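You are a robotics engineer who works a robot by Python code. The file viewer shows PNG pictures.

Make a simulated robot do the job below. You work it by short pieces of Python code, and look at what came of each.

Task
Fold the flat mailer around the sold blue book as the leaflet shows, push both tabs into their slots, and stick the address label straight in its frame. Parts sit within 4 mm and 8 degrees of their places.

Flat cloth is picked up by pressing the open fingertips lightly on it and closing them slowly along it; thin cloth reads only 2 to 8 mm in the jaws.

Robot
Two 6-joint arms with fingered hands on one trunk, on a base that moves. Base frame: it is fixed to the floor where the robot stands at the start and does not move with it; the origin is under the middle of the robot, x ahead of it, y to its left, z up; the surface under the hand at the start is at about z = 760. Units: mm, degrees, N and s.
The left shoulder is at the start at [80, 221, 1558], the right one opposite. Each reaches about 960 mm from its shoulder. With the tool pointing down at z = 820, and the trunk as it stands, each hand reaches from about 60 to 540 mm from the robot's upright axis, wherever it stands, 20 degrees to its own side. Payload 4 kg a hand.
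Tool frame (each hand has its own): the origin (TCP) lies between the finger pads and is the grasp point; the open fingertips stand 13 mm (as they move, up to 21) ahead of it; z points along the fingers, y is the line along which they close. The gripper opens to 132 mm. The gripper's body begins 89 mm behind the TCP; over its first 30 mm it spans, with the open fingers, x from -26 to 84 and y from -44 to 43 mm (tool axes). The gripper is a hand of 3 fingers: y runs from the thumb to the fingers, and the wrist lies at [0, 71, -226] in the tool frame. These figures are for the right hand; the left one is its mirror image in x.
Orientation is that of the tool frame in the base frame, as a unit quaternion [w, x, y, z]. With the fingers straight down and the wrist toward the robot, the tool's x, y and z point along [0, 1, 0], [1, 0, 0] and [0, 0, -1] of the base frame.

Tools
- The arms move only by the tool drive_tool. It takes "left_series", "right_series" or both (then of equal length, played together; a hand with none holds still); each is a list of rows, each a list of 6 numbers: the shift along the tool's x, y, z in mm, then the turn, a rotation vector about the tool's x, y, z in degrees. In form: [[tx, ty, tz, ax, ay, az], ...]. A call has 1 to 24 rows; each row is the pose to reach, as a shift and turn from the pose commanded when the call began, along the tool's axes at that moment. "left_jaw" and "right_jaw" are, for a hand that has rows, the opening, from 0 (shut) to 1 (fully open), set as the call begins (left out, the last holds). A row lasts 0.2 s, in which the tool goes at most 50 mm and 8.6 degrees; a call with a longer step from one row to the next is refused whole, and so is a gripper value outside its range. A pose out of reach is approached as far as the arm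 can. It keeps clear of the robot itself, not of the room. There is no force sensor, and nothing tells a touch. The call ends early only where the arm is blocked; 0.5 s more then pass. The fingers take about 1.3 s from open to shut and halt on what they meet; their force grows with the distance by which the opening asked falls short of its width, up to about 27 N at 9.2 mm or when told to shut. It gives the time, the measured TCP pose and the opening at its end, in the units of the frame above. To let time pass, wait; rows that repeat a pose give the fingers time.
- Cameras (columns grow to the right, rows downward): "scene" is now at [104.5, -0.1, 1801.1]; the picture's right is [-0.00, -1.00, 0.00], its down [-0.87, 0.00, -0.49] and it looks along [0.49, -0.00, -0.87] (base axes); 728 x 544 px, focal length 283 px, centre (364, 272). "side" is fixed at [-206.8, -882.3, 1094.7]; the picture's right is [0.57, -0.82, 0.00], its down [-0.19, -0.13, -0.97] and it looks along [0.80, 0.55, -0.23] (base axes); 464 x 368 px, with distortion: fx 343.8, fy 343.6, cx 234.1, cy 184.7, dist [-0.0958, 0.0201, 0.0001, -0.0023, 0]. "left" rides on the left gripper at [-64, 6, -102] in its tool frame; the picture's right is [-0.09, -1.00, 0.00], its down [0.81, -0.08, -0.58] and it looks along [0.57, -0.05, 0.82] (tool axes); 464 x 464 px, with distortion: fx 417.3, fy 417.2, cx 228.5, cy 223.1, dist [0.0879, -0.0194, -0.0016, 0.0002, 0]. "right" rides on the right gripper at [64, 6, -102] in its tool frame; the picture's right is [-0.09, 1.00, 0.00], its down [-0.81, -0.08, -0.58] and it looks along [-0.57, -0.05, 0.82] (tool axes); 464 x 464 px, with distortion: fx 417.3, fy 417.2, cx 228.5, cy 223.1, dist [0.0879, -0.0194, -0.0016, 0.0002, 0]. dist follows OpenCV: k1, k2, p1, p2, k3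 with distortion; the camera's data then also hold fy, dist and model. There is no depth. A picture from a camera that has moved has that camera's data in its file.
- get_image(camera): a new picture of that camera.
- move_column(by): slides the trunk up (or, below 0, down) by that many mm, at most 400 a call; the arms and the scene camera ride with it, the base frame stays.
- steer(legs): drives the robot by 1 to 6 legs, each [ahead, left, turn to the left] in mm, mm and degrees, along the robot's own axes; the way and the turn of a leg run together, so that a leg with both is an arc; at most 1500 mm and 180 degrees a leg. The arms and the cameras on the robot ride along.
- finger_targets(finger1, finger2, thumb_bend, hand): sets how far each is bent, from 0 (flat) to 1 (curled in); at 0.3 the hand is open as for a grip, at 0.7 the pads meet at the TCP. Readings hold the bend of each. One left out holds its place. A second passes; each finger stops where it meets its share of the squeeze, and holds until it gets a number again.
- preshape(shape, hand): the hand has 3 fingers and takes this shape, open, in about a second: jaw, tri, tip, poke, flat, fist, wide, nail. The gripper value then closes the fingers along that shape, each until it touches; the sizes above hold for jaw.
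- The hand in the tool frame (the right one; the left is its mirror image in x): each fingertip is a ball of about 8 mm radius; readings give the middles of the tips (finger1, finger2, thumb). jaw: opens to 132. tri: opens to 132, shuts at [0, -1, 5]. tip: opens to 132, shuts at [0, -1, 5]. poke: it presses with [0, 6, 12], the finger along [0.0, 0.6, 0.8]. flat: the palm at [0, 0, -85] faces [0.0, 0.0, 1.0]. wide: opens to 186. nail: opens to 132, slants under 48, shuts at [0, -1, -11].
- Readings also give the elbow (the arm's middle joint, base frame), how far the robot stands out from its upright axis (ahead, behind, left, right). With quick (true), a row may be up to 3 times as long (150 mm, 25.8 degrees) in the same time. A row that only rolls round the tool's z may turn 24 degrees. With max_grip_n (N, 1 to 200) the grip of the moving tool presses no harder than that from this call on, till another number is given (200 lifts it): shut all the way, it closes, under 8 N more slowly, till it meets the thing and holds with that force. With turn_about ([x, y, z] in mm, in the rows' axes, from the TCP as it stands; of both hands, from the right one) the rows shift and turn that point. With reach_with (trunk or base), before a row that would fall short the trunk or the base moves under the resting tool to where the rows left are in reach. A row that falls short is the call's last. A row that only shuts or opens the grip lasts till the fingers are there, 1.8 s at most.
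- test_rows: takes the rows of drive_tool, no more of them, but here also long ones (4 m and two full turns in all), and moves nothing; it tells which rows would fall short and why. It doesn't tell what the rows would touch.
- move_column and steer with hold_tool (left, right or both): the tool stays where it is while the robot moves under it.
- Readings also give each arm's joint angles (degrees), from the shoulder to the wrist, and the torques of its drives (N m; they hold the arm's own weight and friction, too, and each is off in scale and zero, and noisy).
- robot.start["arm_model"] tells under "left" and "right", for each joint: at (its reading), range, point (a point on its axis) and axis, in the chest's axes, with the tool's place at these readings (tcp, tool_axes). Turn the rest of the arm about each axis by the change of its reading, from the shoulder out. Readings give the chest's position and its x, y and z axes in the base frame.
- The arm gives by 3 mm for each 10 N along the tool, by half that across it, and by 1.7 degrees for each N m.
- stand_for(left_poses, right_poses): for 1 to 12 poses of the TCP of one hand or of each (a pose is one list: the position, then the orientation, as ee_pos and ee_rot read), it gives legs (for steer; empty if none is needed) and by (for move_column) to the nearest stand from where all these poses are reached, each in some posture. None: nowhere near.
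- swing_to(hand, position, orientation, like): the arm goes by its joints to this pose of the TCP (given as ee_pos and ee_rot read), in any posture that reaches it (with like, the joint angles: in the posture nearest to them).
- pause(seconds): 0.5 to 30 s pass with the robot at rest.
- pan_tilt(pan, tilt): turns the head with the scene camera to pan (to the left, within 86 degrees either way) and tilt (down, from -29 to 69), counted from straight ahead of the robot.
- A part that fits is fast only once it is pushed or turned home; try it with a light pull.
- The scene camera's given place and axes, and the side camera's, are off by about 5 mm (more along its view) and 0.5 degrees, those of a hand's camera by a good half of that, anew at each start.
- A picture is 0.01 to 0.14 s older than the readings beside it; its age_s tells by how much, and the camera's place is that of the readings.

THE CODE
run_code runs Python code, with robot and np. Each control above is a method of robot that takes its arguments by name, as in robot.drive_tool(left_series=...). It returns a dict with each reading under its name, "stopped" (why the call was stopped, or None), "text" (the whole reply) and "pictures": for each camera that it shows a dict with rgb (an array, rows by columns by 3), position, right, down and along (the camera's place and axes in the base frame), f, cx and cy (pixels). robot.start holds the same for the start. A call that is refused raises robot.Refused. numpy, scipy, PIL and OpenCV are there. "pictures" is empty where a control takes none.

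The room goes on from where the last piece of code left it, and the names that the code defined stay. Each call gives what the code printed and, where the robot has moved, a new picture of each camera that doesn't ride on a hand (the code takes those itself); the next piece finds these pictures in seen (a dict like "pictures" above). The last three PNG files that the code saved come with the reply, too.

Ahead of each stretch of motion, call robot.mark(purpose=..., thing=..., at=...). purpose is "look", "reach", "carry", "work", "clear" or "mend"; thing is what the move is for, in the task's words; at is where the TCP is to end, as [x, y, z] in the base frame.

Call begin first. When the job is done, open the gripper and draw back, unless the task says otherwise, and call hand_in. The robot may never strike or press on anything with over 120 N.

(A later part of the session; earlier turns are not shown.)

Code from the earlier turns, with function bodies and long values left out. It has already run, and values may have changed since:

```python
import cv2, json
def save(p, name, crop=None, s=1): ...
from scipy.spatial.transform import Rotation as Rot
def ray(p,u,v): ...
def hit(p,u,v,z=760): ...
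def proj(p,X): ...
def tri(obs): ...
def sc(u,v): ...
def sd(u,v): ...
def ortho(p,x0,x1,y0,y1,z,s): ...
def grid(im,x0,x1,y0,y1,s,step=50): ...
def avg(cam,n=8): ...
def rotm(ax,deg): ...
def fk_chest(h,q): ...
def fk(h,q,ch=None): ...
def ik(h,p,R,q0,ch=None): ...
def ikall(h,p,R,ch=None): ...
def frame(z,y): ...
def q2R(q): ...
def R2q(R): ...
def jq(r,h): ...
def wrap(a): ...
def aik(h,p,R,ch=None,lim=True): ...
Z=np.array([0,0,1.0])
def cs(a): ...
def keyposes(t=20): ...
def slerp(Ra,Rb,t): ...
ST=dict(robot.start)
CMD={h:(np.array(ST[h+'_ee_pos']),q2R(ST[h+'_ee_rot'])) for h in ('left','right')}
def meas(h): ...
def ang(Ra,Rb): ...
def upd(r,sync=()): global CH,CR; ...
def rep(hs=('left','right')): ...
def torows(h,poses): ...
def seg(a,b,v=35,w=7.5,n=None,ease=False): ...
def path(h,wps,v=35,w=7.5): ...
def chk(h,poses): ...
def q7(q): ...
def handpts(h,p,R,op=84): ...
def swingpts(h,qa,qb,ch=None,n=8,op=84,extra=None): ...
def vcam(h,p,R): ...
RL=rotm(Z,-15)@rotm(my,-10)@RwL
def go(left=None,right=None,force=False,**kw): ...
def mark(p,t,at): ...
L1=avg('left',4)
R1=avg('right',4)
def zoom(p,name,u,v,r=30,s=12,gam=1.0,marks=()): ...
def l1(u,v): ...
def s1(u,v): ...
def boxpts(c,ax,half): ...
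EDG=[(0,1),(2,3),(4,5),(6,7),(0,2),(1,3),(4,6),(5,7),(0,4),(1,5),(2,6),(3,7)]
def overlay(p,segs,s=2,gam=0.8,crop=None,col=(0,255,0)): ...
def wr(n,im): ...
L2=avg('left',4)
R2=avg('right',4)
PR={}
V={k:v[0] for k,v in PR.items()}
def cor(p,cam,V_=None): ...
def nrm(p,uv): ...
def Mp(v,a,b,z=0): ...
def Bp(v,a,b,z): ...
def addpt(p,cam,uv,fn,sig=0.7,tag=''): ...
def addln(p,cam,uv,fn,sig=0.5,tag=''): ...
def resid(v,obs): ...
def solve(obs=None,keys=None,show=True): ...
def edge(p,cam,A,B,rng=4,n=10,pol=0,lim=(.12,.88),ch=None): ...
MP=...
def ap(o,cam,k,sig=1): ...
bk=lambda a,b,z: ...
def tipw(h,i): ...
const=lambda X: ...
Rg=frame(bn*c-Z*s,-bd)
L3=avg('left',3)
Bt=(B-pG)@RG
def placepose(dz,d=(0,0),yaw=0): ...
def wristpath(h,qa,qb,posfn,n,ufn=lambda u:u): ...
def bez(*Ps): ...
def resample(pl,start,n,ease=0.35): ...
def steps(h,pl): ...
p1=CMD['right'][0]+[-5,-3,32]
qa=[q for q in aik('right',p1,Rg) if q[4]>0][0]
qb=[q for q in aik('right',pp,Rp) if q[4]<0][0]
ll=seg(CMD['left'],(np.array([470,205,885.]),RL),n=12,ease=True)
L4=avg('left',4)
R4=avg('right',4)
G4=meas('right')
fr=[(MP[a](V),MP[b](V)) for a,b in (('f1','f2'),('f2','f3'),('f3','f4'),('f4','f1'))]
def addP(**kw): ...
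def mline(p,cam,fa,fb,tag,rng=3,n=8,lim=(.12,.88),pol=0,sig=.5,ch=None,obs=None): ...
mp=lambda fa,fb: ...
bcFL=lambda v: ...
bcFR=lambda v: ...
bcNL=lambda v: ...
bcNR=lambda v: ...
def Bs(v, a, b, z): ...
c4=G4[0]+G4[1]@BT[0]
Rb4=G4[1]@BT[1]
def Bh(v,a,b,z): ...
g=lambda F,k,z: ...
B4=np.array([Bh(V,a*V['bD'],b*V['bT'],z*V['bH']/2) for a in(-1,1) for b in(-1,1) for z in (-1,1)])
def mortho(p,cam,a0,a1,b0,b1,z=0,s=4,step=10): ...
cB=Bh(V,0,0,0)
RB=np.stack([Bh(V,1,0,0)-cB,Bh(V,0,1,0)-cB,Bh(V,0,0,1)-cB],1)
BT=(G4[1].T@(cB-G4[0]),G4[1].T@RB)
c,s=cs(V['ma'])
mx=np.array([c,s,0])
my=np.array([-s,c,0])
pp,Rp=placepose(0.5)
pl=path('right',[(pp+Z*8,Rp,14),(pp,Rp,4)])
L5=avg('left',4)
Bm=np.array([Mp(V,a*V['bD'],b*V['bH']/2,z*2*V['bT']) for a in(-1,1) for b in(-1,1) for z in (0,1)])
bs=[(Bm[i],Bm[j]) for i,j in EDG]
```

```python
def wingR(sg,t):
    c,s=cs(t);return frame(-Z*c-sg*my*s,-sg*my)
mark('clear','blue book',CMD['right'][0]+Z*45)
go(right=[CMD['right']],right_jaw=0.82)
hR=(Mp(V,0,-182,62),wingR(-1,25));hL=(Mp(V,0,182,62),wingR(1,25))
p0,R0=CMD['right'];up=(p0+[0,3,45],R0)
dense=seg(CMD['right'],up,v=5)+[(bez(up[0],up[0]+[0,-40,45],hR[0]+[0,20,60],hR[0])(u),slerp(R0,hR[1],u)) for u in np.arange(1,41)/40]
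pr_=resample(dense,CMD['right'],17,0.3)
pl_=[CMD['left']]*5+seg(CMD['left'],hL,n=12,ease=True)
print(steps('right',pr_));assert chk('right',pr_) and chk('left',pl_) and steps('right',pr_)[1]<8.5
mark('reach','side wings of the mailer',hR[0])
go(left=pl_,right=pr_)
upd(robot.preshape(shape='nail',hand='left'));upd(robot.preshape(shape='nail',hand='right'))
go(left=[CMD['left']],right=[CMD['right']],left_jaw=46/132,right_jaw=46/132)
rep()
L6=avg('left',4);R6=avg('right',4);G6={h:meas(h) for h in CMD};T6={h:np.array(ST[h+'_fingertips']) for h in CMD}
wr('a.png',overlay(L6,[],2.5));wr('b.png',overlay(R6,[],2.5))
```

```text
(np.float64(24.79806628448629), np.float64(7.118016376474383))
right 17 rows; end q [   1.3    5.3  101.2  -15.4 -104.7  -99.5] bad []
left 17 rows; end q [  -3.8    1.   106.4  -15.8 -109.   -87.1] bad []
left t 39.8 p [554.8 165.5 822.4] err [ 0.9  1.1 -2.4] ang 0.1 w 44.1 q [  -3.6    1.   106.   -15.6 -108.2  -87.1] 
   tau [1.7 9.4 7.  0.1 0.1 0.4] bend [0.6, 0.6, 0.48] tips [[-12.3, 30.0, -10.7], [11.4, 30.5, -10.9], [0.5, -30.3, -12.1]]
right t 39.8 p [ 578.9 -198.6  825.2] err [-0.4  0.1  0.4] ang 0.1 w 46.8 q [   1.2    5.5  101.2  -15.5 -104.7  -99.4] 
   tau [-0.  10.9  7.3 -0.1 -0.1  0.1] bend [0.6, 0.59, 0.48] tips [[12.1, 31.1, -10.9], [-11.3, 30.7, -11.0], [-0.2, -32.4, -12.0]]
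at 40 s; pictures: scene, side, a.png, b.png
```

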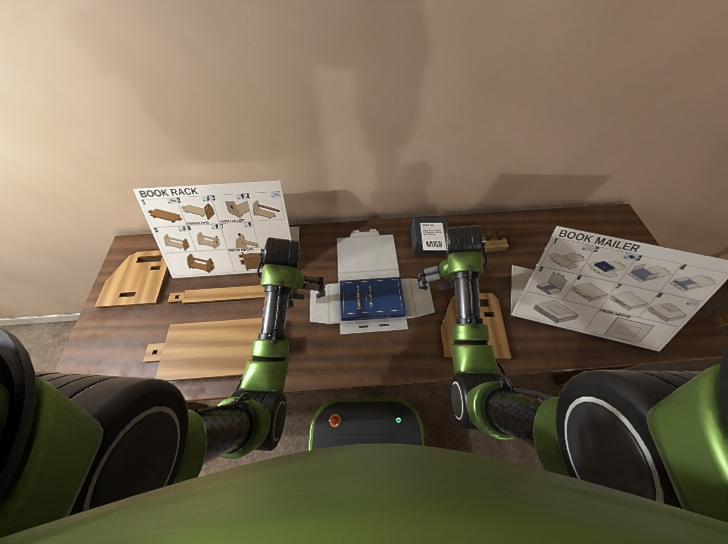

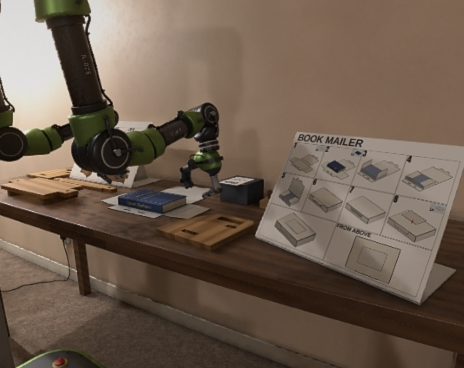

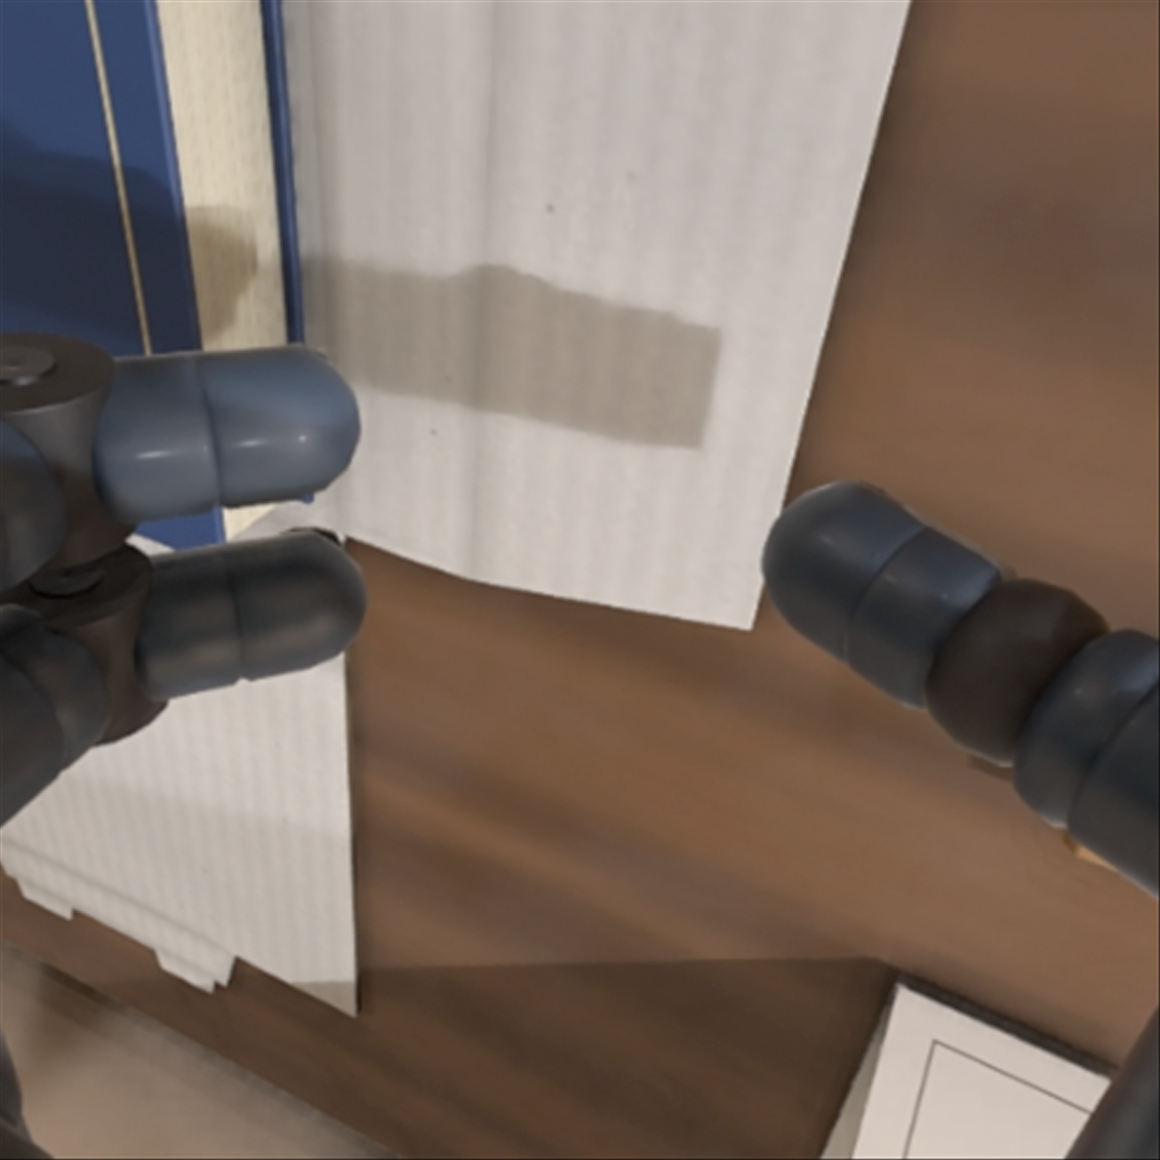

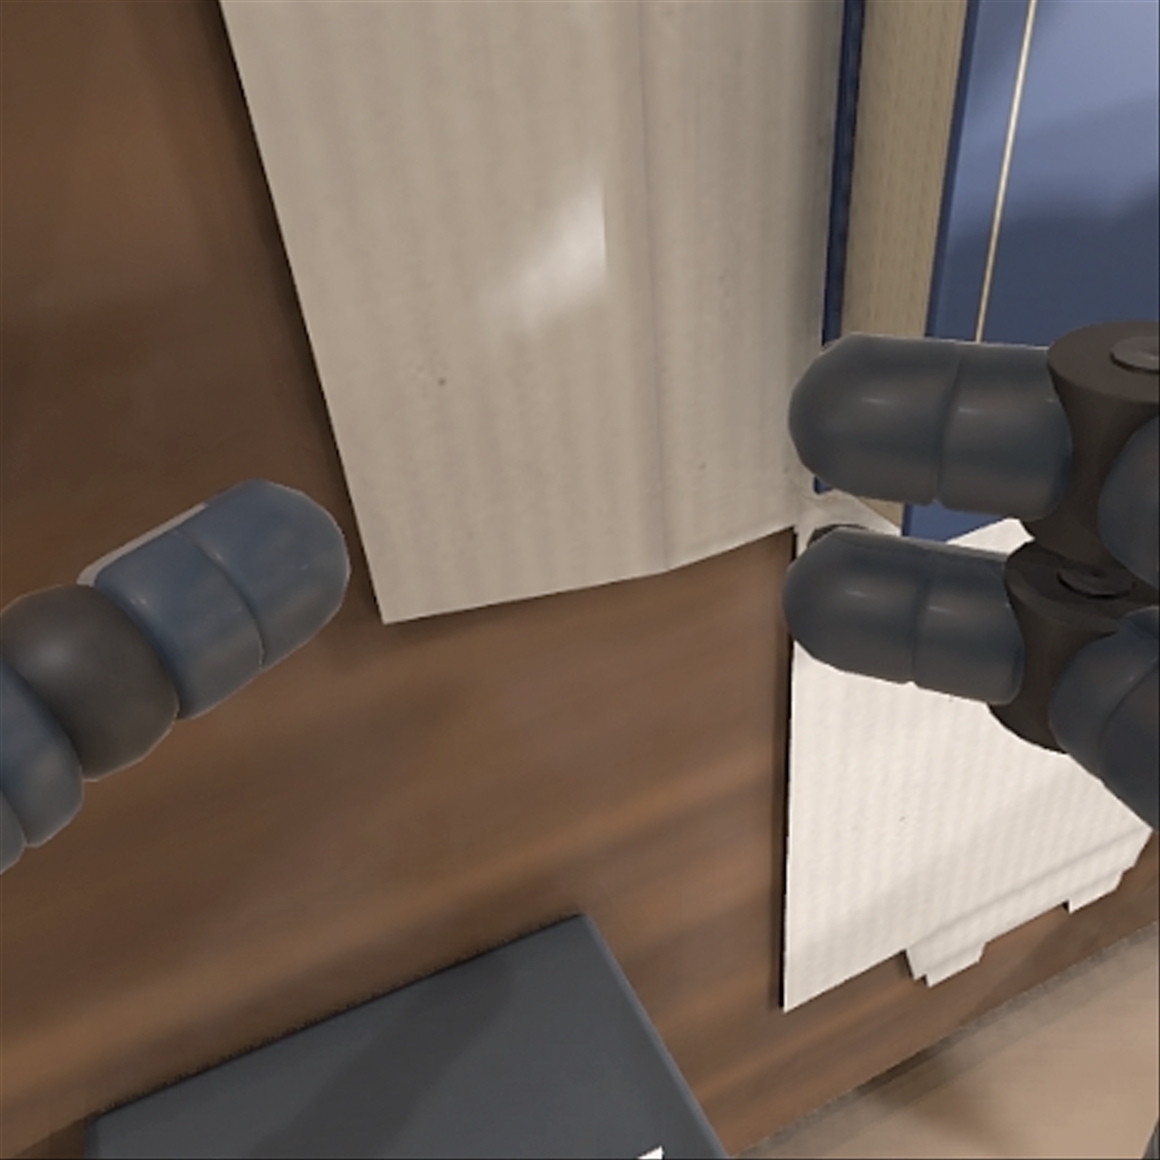

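```python
def intool(p,cam,G,u,v,x):
    o,d=ray(cor(p,cam),u,v);o=G[1].T@(o-G[0]);d=G[1].T@d;return o+d*(x-o[0])/d[0]
for nm,p,h,uv,x in (('Lth tip',L6,'left',(835,556),0),('Lth joint',L6,'left',(1017,670),0),('Lf2 tip',L6,'left',(305,600),11.4),('Lf2 base',L6,'left',(145,635),11.4),('Lf1 tip',L6,'left',(283,422),-12.3),('Lf1 base',L6,'left',(100,440),-12.3),
   ('Rth tip',R6,'right',(277,553),0),('Rth joint',R6,'right',(80,683),0),('Rf1 tip',R6,'right',(868,413),12.1),('Rf2 tip',R6,'right',(845,597),-11.3),('Rf2 base',R6,'right',(1010,625),-11.3)):
    print(nm,intool(p,h,G6[h],uv[0]/2.5,uv[1]/2.5,x))
def toM(X):
    d=np.atleast_2d(X)-Mp(V,0,0);return np.squeeze(np.c_[d@mx,d@my,d[:,2]])
zt=V['zt']+V['th']
print('wLf',toM(hit(cor(L6,'left'),752/2.5,629/2.5,zt)),'wRf',toM(hit(cor(R6,'right'),384/2.5,623/2.5,zt)))
print('cornerL',toM(hit(cor(L6,'left'),345/2.5,538/2.5,zt)),'cornerR',toM(hit(cor(R6,'right'),794/2.5,525/2.5,zt)))
print('lidL',toM(hit(cor(L6,'left'),357/2.5,1016/2.5,zt)),'lidR',toM(hit(cor(R6,'right'),785/2.5,1011/2.5,zt)))
print('creaseL',toM(hit(cor(L6,'left'),472/2.5,579/2.5,zt)),'creaseR',toM(hit(cor(R6,'right'),668/2.5,571/2.5,zt)))
a=zoom(L3,None,245,400,35,12,0.6);b=zoom(L5,None,40,90,35,12,0.6);wr('a.png',np.hstack([a,b]))
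a=zoom(R1,None,420,155,35,12,0.5);b=zoom(L4,None,25,100,35,12,0.6);wr('b.png',np.hstack([a,b]))
D6=avg('side',6);wr('c.png',zoom(D6,None,208,185,30,16,0.55))
```

```text
Lth tip [  0.  -31.1  -9.2]
Lth joint [  0.  -45.4 -27.1]
Lf2 tip [11.4 28.8 -9.5]
Lf2 base [ 11.4  44.1 -17.4]
Lf1 tip [-12.3  29.5 -10.5]
Lf1 base [-12.3  45.  -17.1]
Rth tip [  0.  -30.  -14.5]
Rth joint [ -0.  -43.1 -32.9]
Rf1 tip [ 12.1  28.6 -17.3]
Rf2 tip [-11.3  28.6 -14.3]
Rf2 base [-11.3  43.3 -20.6]
wLf [ 56.6 199.8   0. ] wRf [  59.9 -197.4    0. ]
cornerL [ 69.6 108.    0. ] cornerR [  71.2 -105.6    0. ]
lidL [255.5 106.1   0. ] lidR [ 258.1 -103.4    0. ]
creaseL [ 68.4 140.    0. ] creaseR [  71.4 -137.1    0. ]
at 40 s; pictures: a.png, b.png, c.png
```

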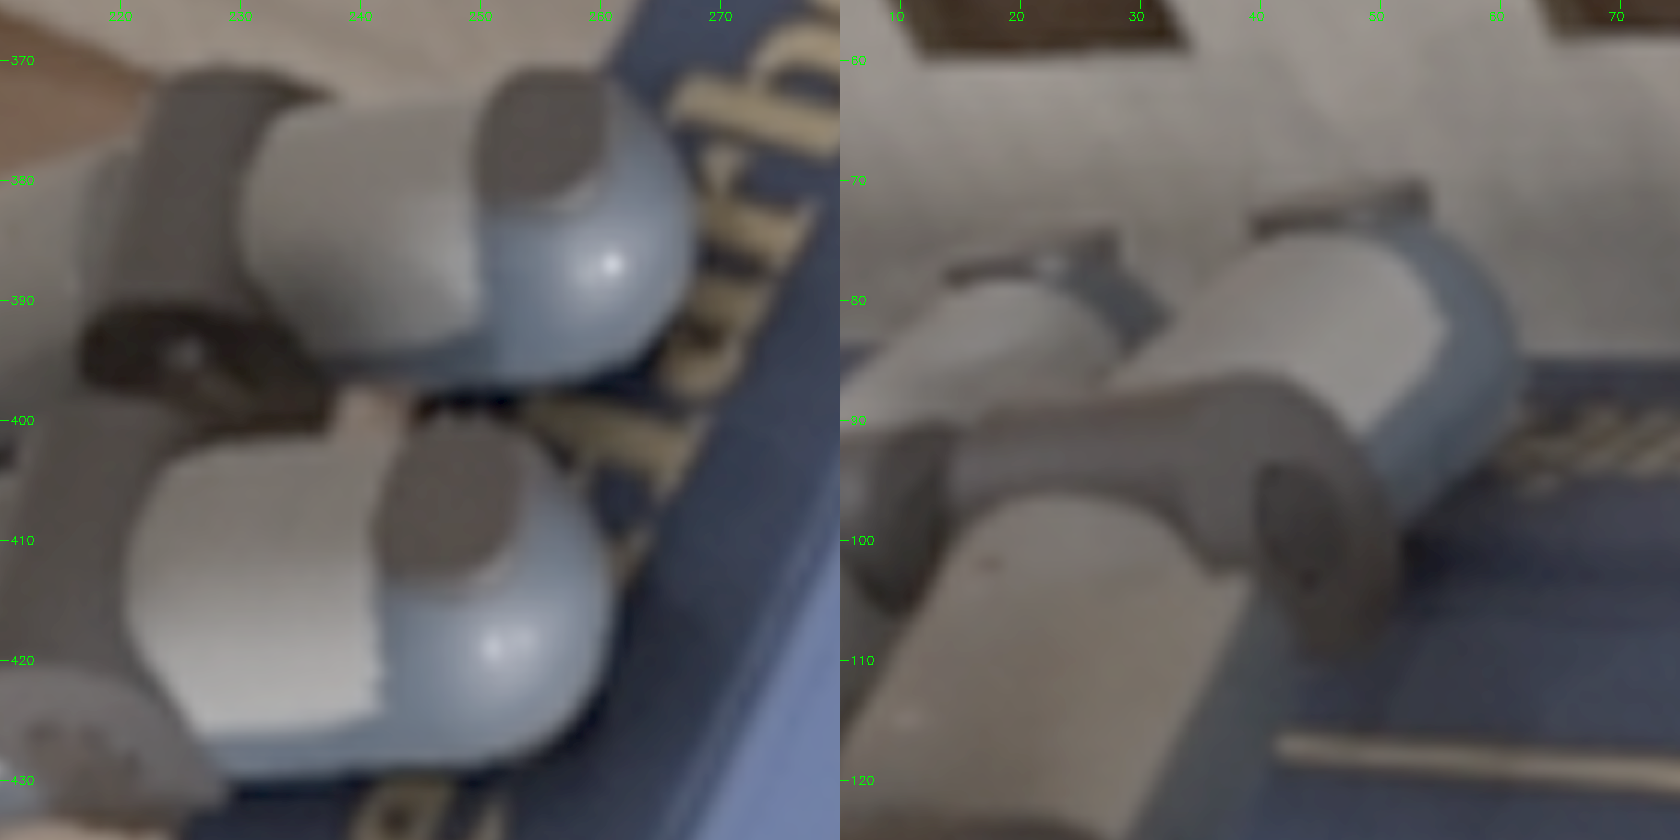

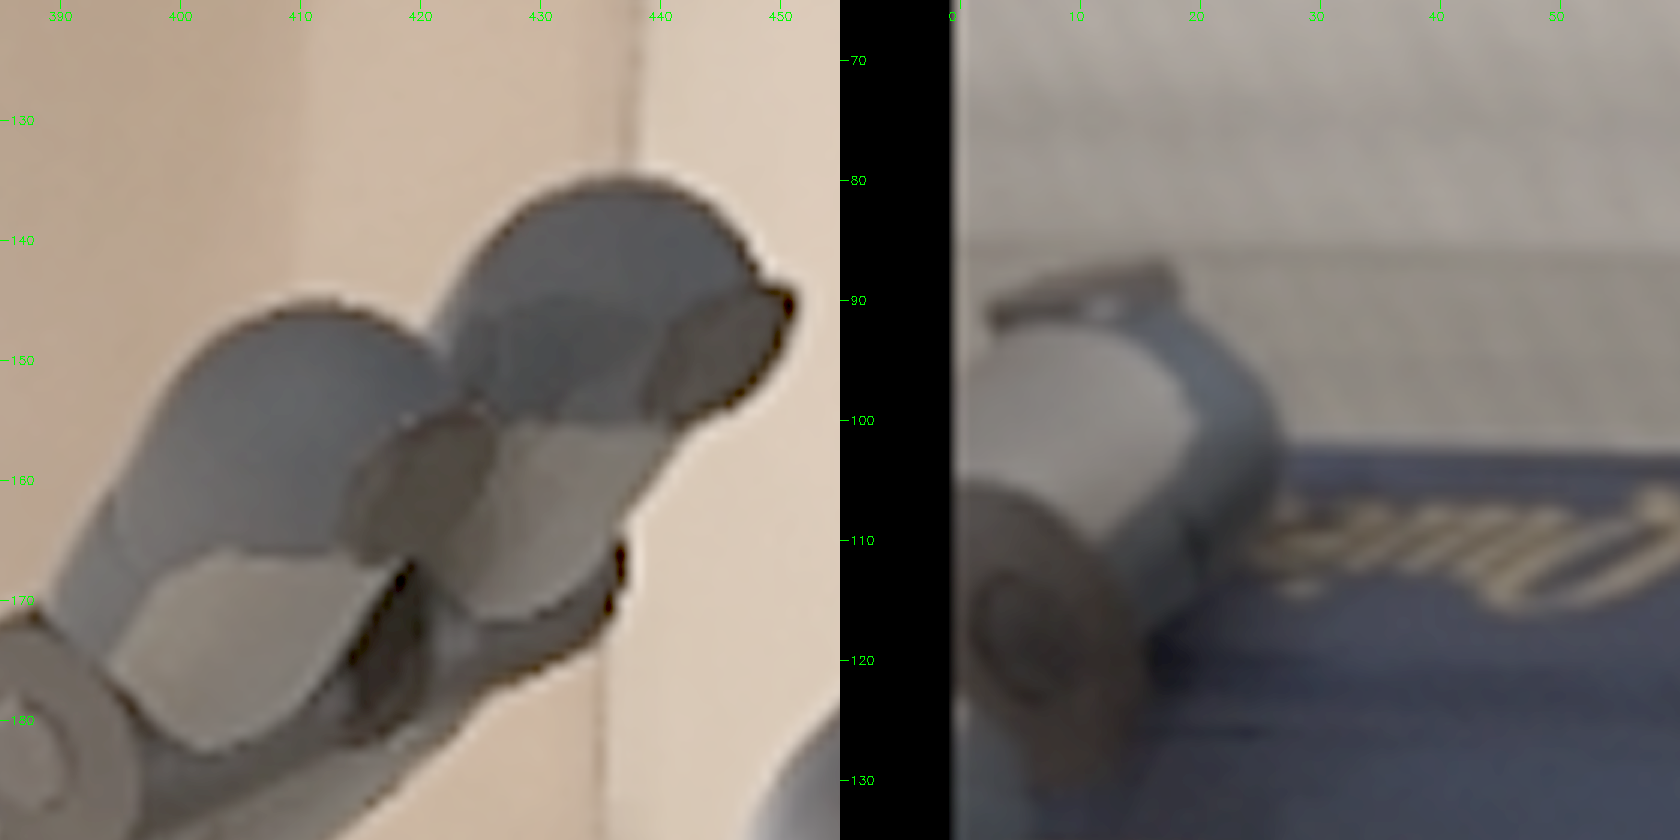

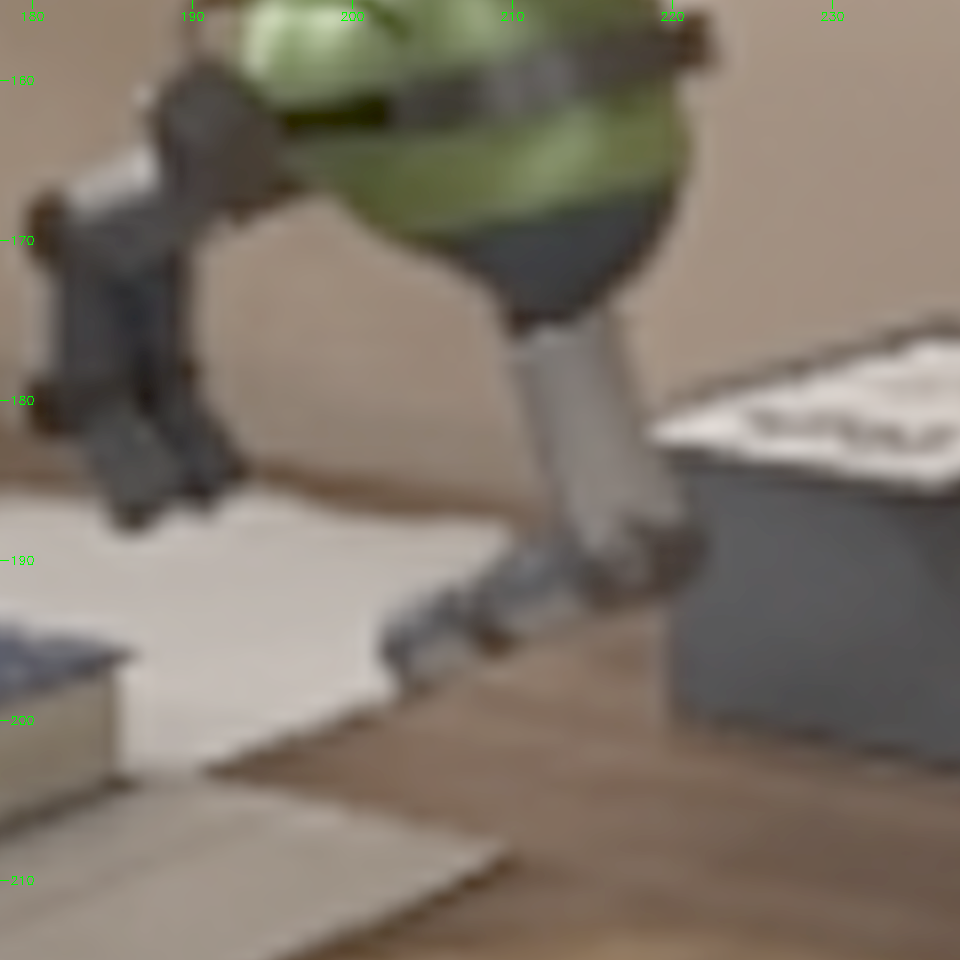

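```python
CMD['left']=(CMD['left'][0]+[1,.9,-2.3],CMD['left'][1]);CMD['right']=(CMD['right'][0]+[-.2,.2,0],CMD['right'][1])
wf=lambda sg,k:(lambda v:Mp(v,v['D']-1,sg*k(v)))
addpt(L6,'left',(752/2.5,629/2.5),MP['wLf'],1.2);addpt(R6,'right',(384/2.5,623/2.5),MP['wRf'],1.2)
addpt(L6,'left',(357/2.5,1016/2.5),MP['lidL'],1);addpt(R6,'right',(785/2.5,1011/2.5),MP['lidR'],1)
mline(L6,'left',MP['wLn'],MP['wLf'],'wL6',8,6,(.4,.65),sig=1);mline(R6,'right',MP['wRn'],MP['wRf'],'wR6',8,6,(.4,.7),sig=1)
mline(L6,'left',bcFL,MP['lidL'],'lid6',6,6,(.3,.9),sig=.8);mline(R6,'right',bcFR,MP['lidR'],'lid6',6,6,(.3,.9),sig=.8)
for p,h,i,uv in ((L6,'left',2,(835,556)),(L6,'left',1,(305,600)),(L6,'left',0,(283,422)),(R6,'right',2,(277,553)),(R6,'right',0,(868,413)),(R6,'right',1,(845,597))):
    addpt(p,h,np.array(uv)/2.5,const(G6[h][0]+G6[h][1]@T6[h][i]),4,'own')
solve()
c,s=cs(V['ma']);mx=np.array([c,s,0]);my=np.array([-s,c,0])
TH={h:T6[h][2].copy() for h in T6};SG={'left':1,'right':-1}
def tippose(h,X,R,tip=None): return (np.array(X)-R@(TH[h] if tip is None else tip),R)
ZT=V['zt']
def wp(h,b,z,t,a=0):
    X=Mp(V,a,SG[h]*b);X[2]=ZT+z;return tippose(h,X,wingR(SG[h],t))
pls={h:path(h,[wp(h,211,22,38)+(16,),wp(h,210,13,38)+(5,),wp(h,210,9.5,38)+(2,)]) for h in CMD}
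assert all(chk(h,pls[h]) for h in pls)
mark('reach','side wings of the mailer',pls['right'][-1][0])
go(**pls);rep()
def tips():
    for h in CMD: print(h,'tips in mailer frame (z over board)',toM(np.array([tipw(h,i) for i in range(3)])).round(1).tolist())
tips()
L7=avg('left',3);R7=avg('right',3)
wr('a.png',np.hstack([overlay(L7,[],1.8),overlay(R7,[],1.8)]))
```

```text
lefttx=-0.38(0.5) leftrx=-0.08(0.1) leftty=3.03(0.5) leftry=0.31(0.1) lefttz=-4.38(0.7) leftrz=0.05(0.1) righttx=0.80(0.5) rightrx=-0.25(0.1) rightty=1.32(0.6) rightry=0.21(0.1) righttz=0.31(0.5) rightrz=-0.12(0.1) scenetx=-2.13(3.2) scenerx=0.02(0.2) scenety=0.29(3.2) scenery=-0.23(0.2) scenetz=1.37(2.6) scenerz=0.17(0.2) sidetx=-0.48(4.7) siderx=-0.12(0.2) sidety=-0.55(4.7) sidery=0.27(0.2) sidetz=-6.23(6.7) siderz=-0.04(0.3) zt=760.95(0.6) th=2.09(0.4) mx=566.22(0.3) my=-16.53(0.3) ma=4.21(0.1) W=104.43(0.2) D=72.01(0.7) Hf=34.29(0.8) Wo=198.19(0.3) Do=58.13(0.2) Lb=257.87(0.8) bx=720.00(0.3) by=152.20(0.6) ba=16.70(0.2) bD=64.40(0.2) bT=14.71(0.3) bH=197.46(0.7) fW=97.53(0.4) fD=63.22(0.3) fx=-1.27(0.4) g1=-51.82(0.3) g2=55.73(0.3) g3=89.10(0.4) kx=0.03(0.3) ky=-0.43(0.4) kz=-2.36(0.5) ka=-1.56(0.2) kb=-0.37(0.2) kc=-0.02(0.1) r1=-10.65(0.2) r2=14.96(0.2) r3=17.06(0.4)
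big: [('frontL', 'left', np.float64(1.6)), ('wLn', 'left', np.float64(1.7)), ('f3', 'left', np.float64(2.0)), ('lidR', 'scene', np.float64(3.4)), ('bk', 'right', np.float64(3.1)), ('', 'left', np.float64(1.6)), ('own', 'left', np.float64(8.8)), ('own', 'left', np.float64(3.9)), ('own', 'left', np.float64(2.4)), ('own', 'right', np.float64(5.6)), ('own', 'right', np.float64(7.5)), ('own', 'right', np.float64(4.5))]
left 6 rows; end q [  3.6  -0.8  98.9  -2.  -98.3 -89.7] bad []
right 6 rows; end q [   7.5    5.6   91.7   -2.   -97.  -102. ] bad []
left t 41.4 p [551.6 161.8 780.4] err [-1.   0.2  0.8] ang 0.2 w 44.9 q [  3.5  -0.8  98.7  -2.  -97.7 -89.5] 
   tau [1.6 8.2 6.  0.2 0.2 0.4] bend [0.6, 0.6, 0.48] tips [[-11.9, 31.0, -12.0], [12.0, 30.6, -10.7], [-0.4, -31.6, -12.5]]
right t 41.4 p [ 580.7 -192.7  779.5] err [ 1.7  0.4 -1.4] ang 0.4 w 46.8 q [   7.6    6.    90.7   -1.8  -96.4 -101.9] 
   tau [-0.1 11.2  7.1  0.1 -0.1  0.1] bend [0.6, 0.59, 0.48] tips [[12.1, 31.1, -10.9], [-11.3, 30.7, -11.0], [-0.2, -32.4, -12.0]]
left tips in mailer frame (z over board) [[-13.5, 161.9, 45.9], [10.4, 161.5, 44.7], [-1.9, 211.5, 7.7]]
right tips in mailer frame (z over board) [[-10.4, -159.0, 44.3], [13.0, -159.5, 44.0], [1.5, -209.6, 5.8]]
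at 41 s; pictures: scene, side, a.png
```

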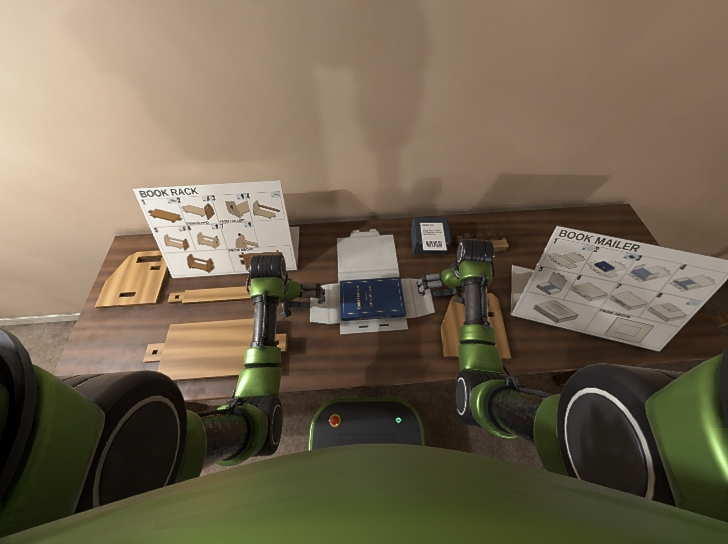

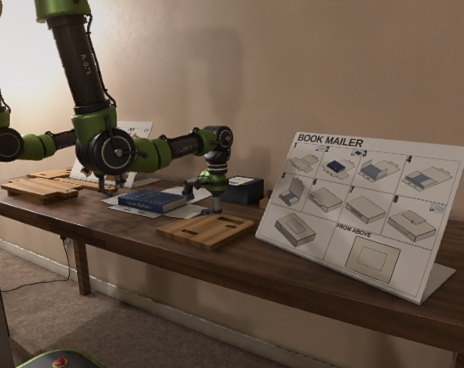

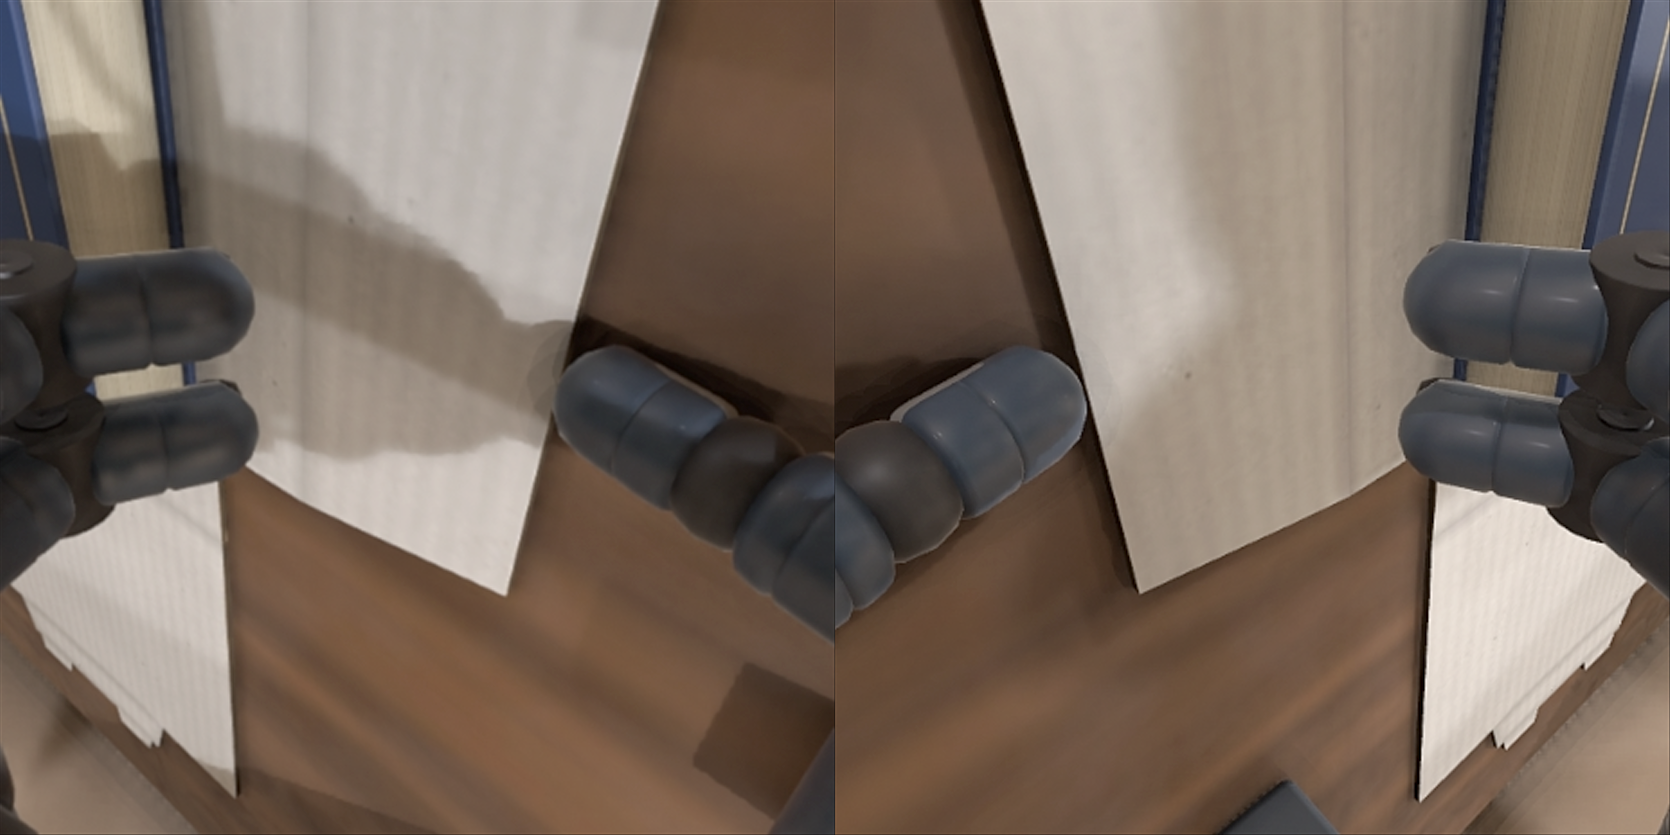

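```python
pls={'left':path('left',[wp('left',208,8.7,38)+(3,),wp('left',201,8.7,38)+(3,)]),'right':path('right',[wp('right',208,8.0,38)+(3,),wp('right',200,8.0,38)+(3,)])}
mark('work','side wings of the mailer',pls['right'][-1][0])
go(**pls);rep();tips()
L8=avg('left',3);R8=avg('right',3)
wr('a.png',np.hstack([overlay(L8,[],1.8),overlay(R8,[],1.8)]))
wr('b.png',np.hstack([zoom(L8,None,325,220,50,8,0.6),zoom(R8,None,120,220,50,8,0.6)]))
```

```text
left t 42.6 p [553.  153.2 780.3] err [-0.3  0.6  1.5] ang 0.3 w 46.9 q [  2.2  -0.7  98.5  -2.3 -97.6 -88.2] 
   tau [0.3 8.  5.7 1.1 0.1 0.3] bend [0.6, 0.6, 0.48] tips [[-11.9, 31.0, -12.0], [12.0, 30.6, -10.7], [0.0, -32.9, -11.9]]
right t 42.6 p [ 578.7 -185.   780.3] err [ 0.4 -1.8  0.9] ang 0.3 w 47.3 q [   6.4    5.7   91.2   -2.1  -96.5 -100.7] 
   tau [-2.5  9.9  6.8  1.1 -0.3  0.2] bend [0.6, 0.59, 0.48] tips [[12.1, 31.1, -10.9], [-11.3, 30.7, -11.0], [0.9, -34.3, -11.6]]
left tips in mailer frame (z over board) [[-12.7, 153.1, 45.7], [11.2, 152.6, 44.5], [-0.7, 203.6, 6.5]]
right tips in mailer frame (z over board) [[-11.8, -151.0, 45.0], [11.6, -151.5, 44.7], [-0.9, -203.1, 5.4]]
at 43 s; pictures: scene, side, a.png, b.png
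```

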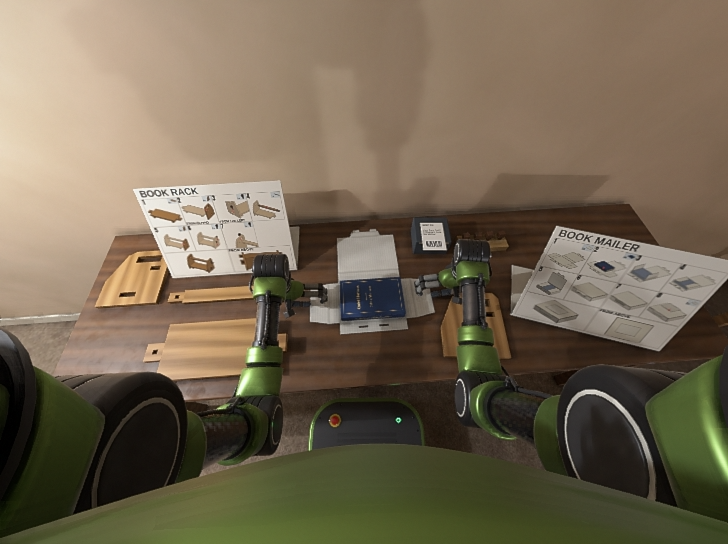

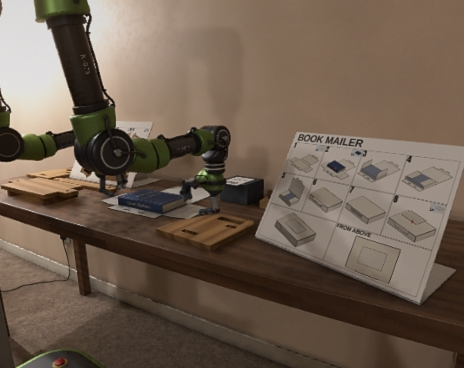

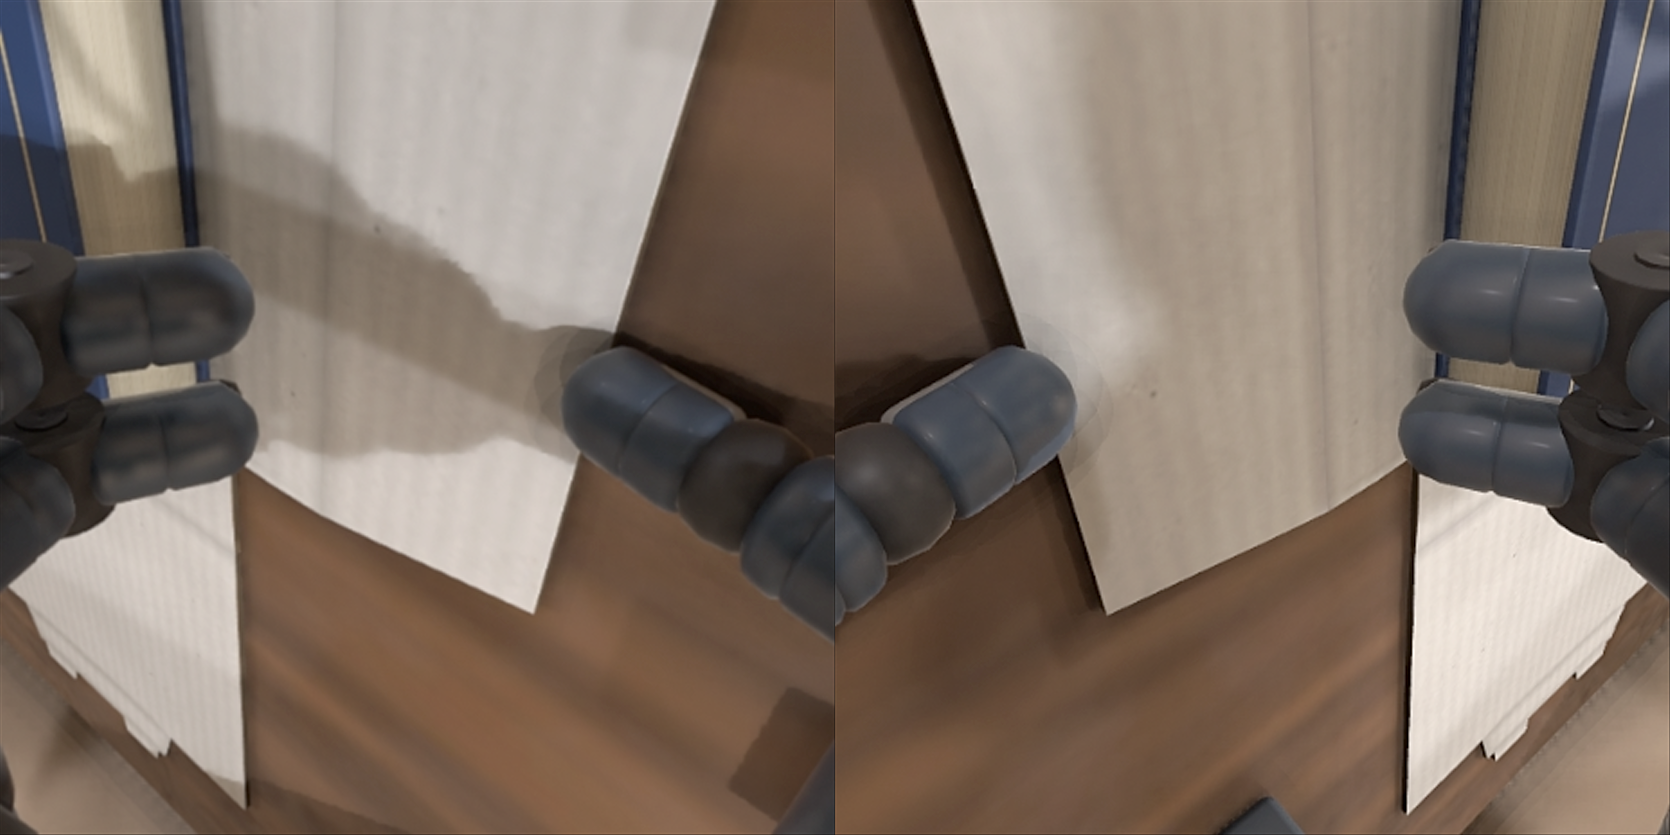

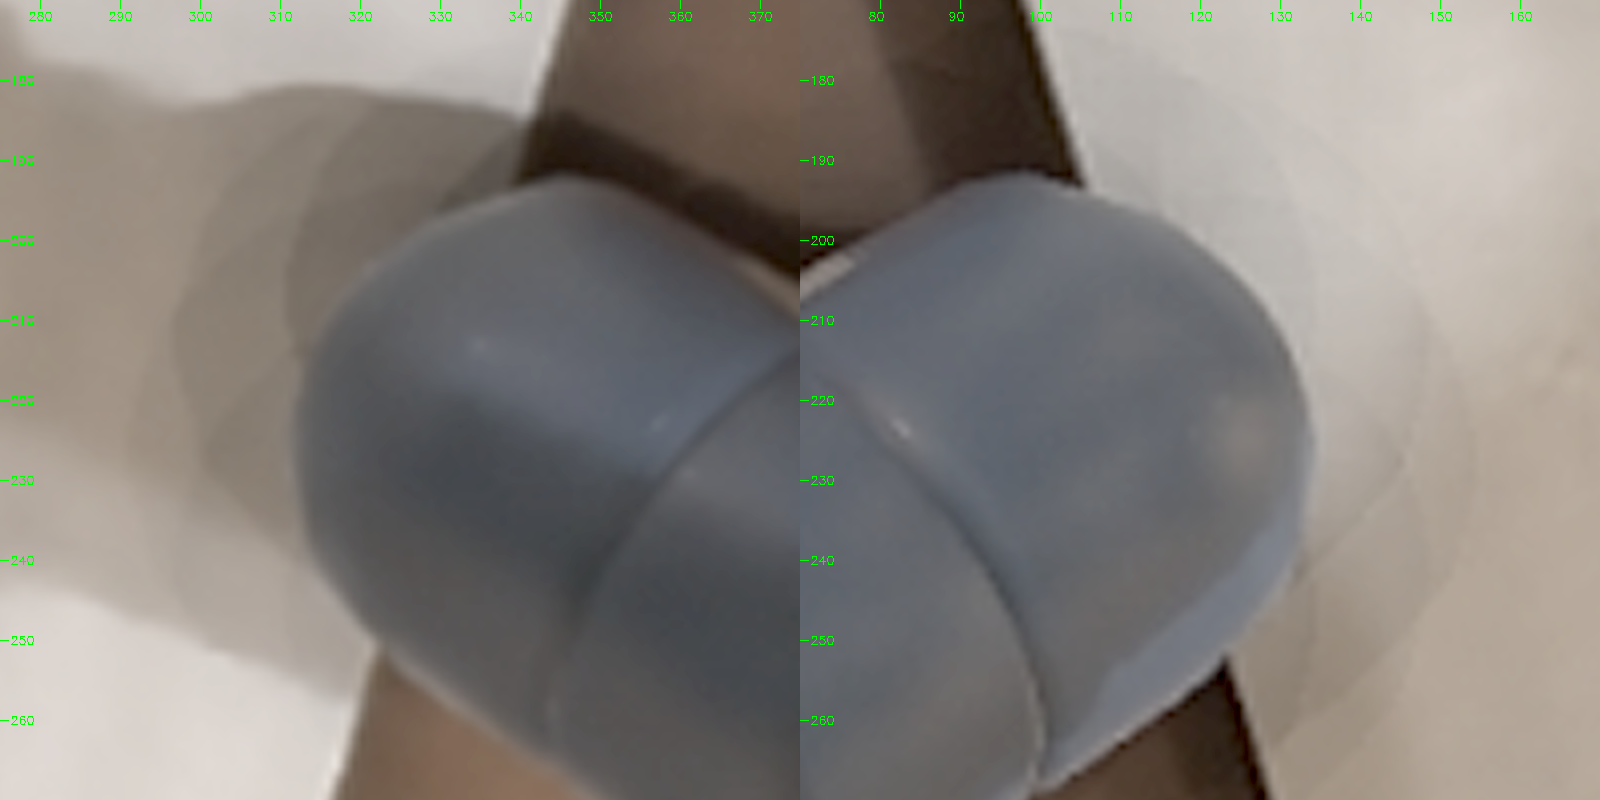

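```python
pls={h:path(h,[wp(h,200.3-(h=='right')*.7,13,38)+(3,),wp(h,198.8-(h=='right')*.7,24,38)+(4,)]) for h in CMD}
mark('work','side wings of the mailer',pls['right'][-1][0])
go(**pls);rep();tips()
L9=avg('left',3);R9=avg('right',3)
wr('a.png',np.hstack([overlay(L9,[],1.8),overlay(R9,[],1.8)]))
D9=avg('side',4);wr('b.png',overlay(D9,[],9,0.6,crop=(90,170,240,230)))
```

```text
left t 44.2 p [554.1 152.7 794.1] err [0.7 2.2 0. ] ang 0.7 w 46.8 q [   2.1   -0.6  100.9   -2.4 -100.1  -88.1] 
   tau [-0.8  9.6  6.6  1.9  0.   0.3] bend [0.6, 0.6, 0.48] tips [[-11.9, 31.0, -12.0], [12.0, 30.6, -10.7], [0.0, -32.9, -11.9]]
right t 44.2 p [ 578.3 -185.1  795.9] err [ 0.2 -3.8  0.5] ang 0.4 w 47.7 q [   6.3    5.7   93.8   -2.3  -99.1 -100.6] 
   tau [-3.5  8.8  6.7  1.9 -0.8  0. ] bend [0.6, 0.59, 0.48] tips [[12.1, 31.1, -10.9], [-11.3, 30.7, -11.0], [-0.4, -32.3, -12.2]]
left tips in mailer frame (z over board) [[-11.6, 152.3, 59.4], [12.3, 151.8, 58.2], [0.3, 203.0, 20.6]]
right tips in mailer frame (z over board) [[-12.3, -151.0, 60.5], [11.1, -151.5, 60.3], [-0.0, -202.0, 22.7]]
at 44 s; pictures: scene, side, a.png, b.png
```

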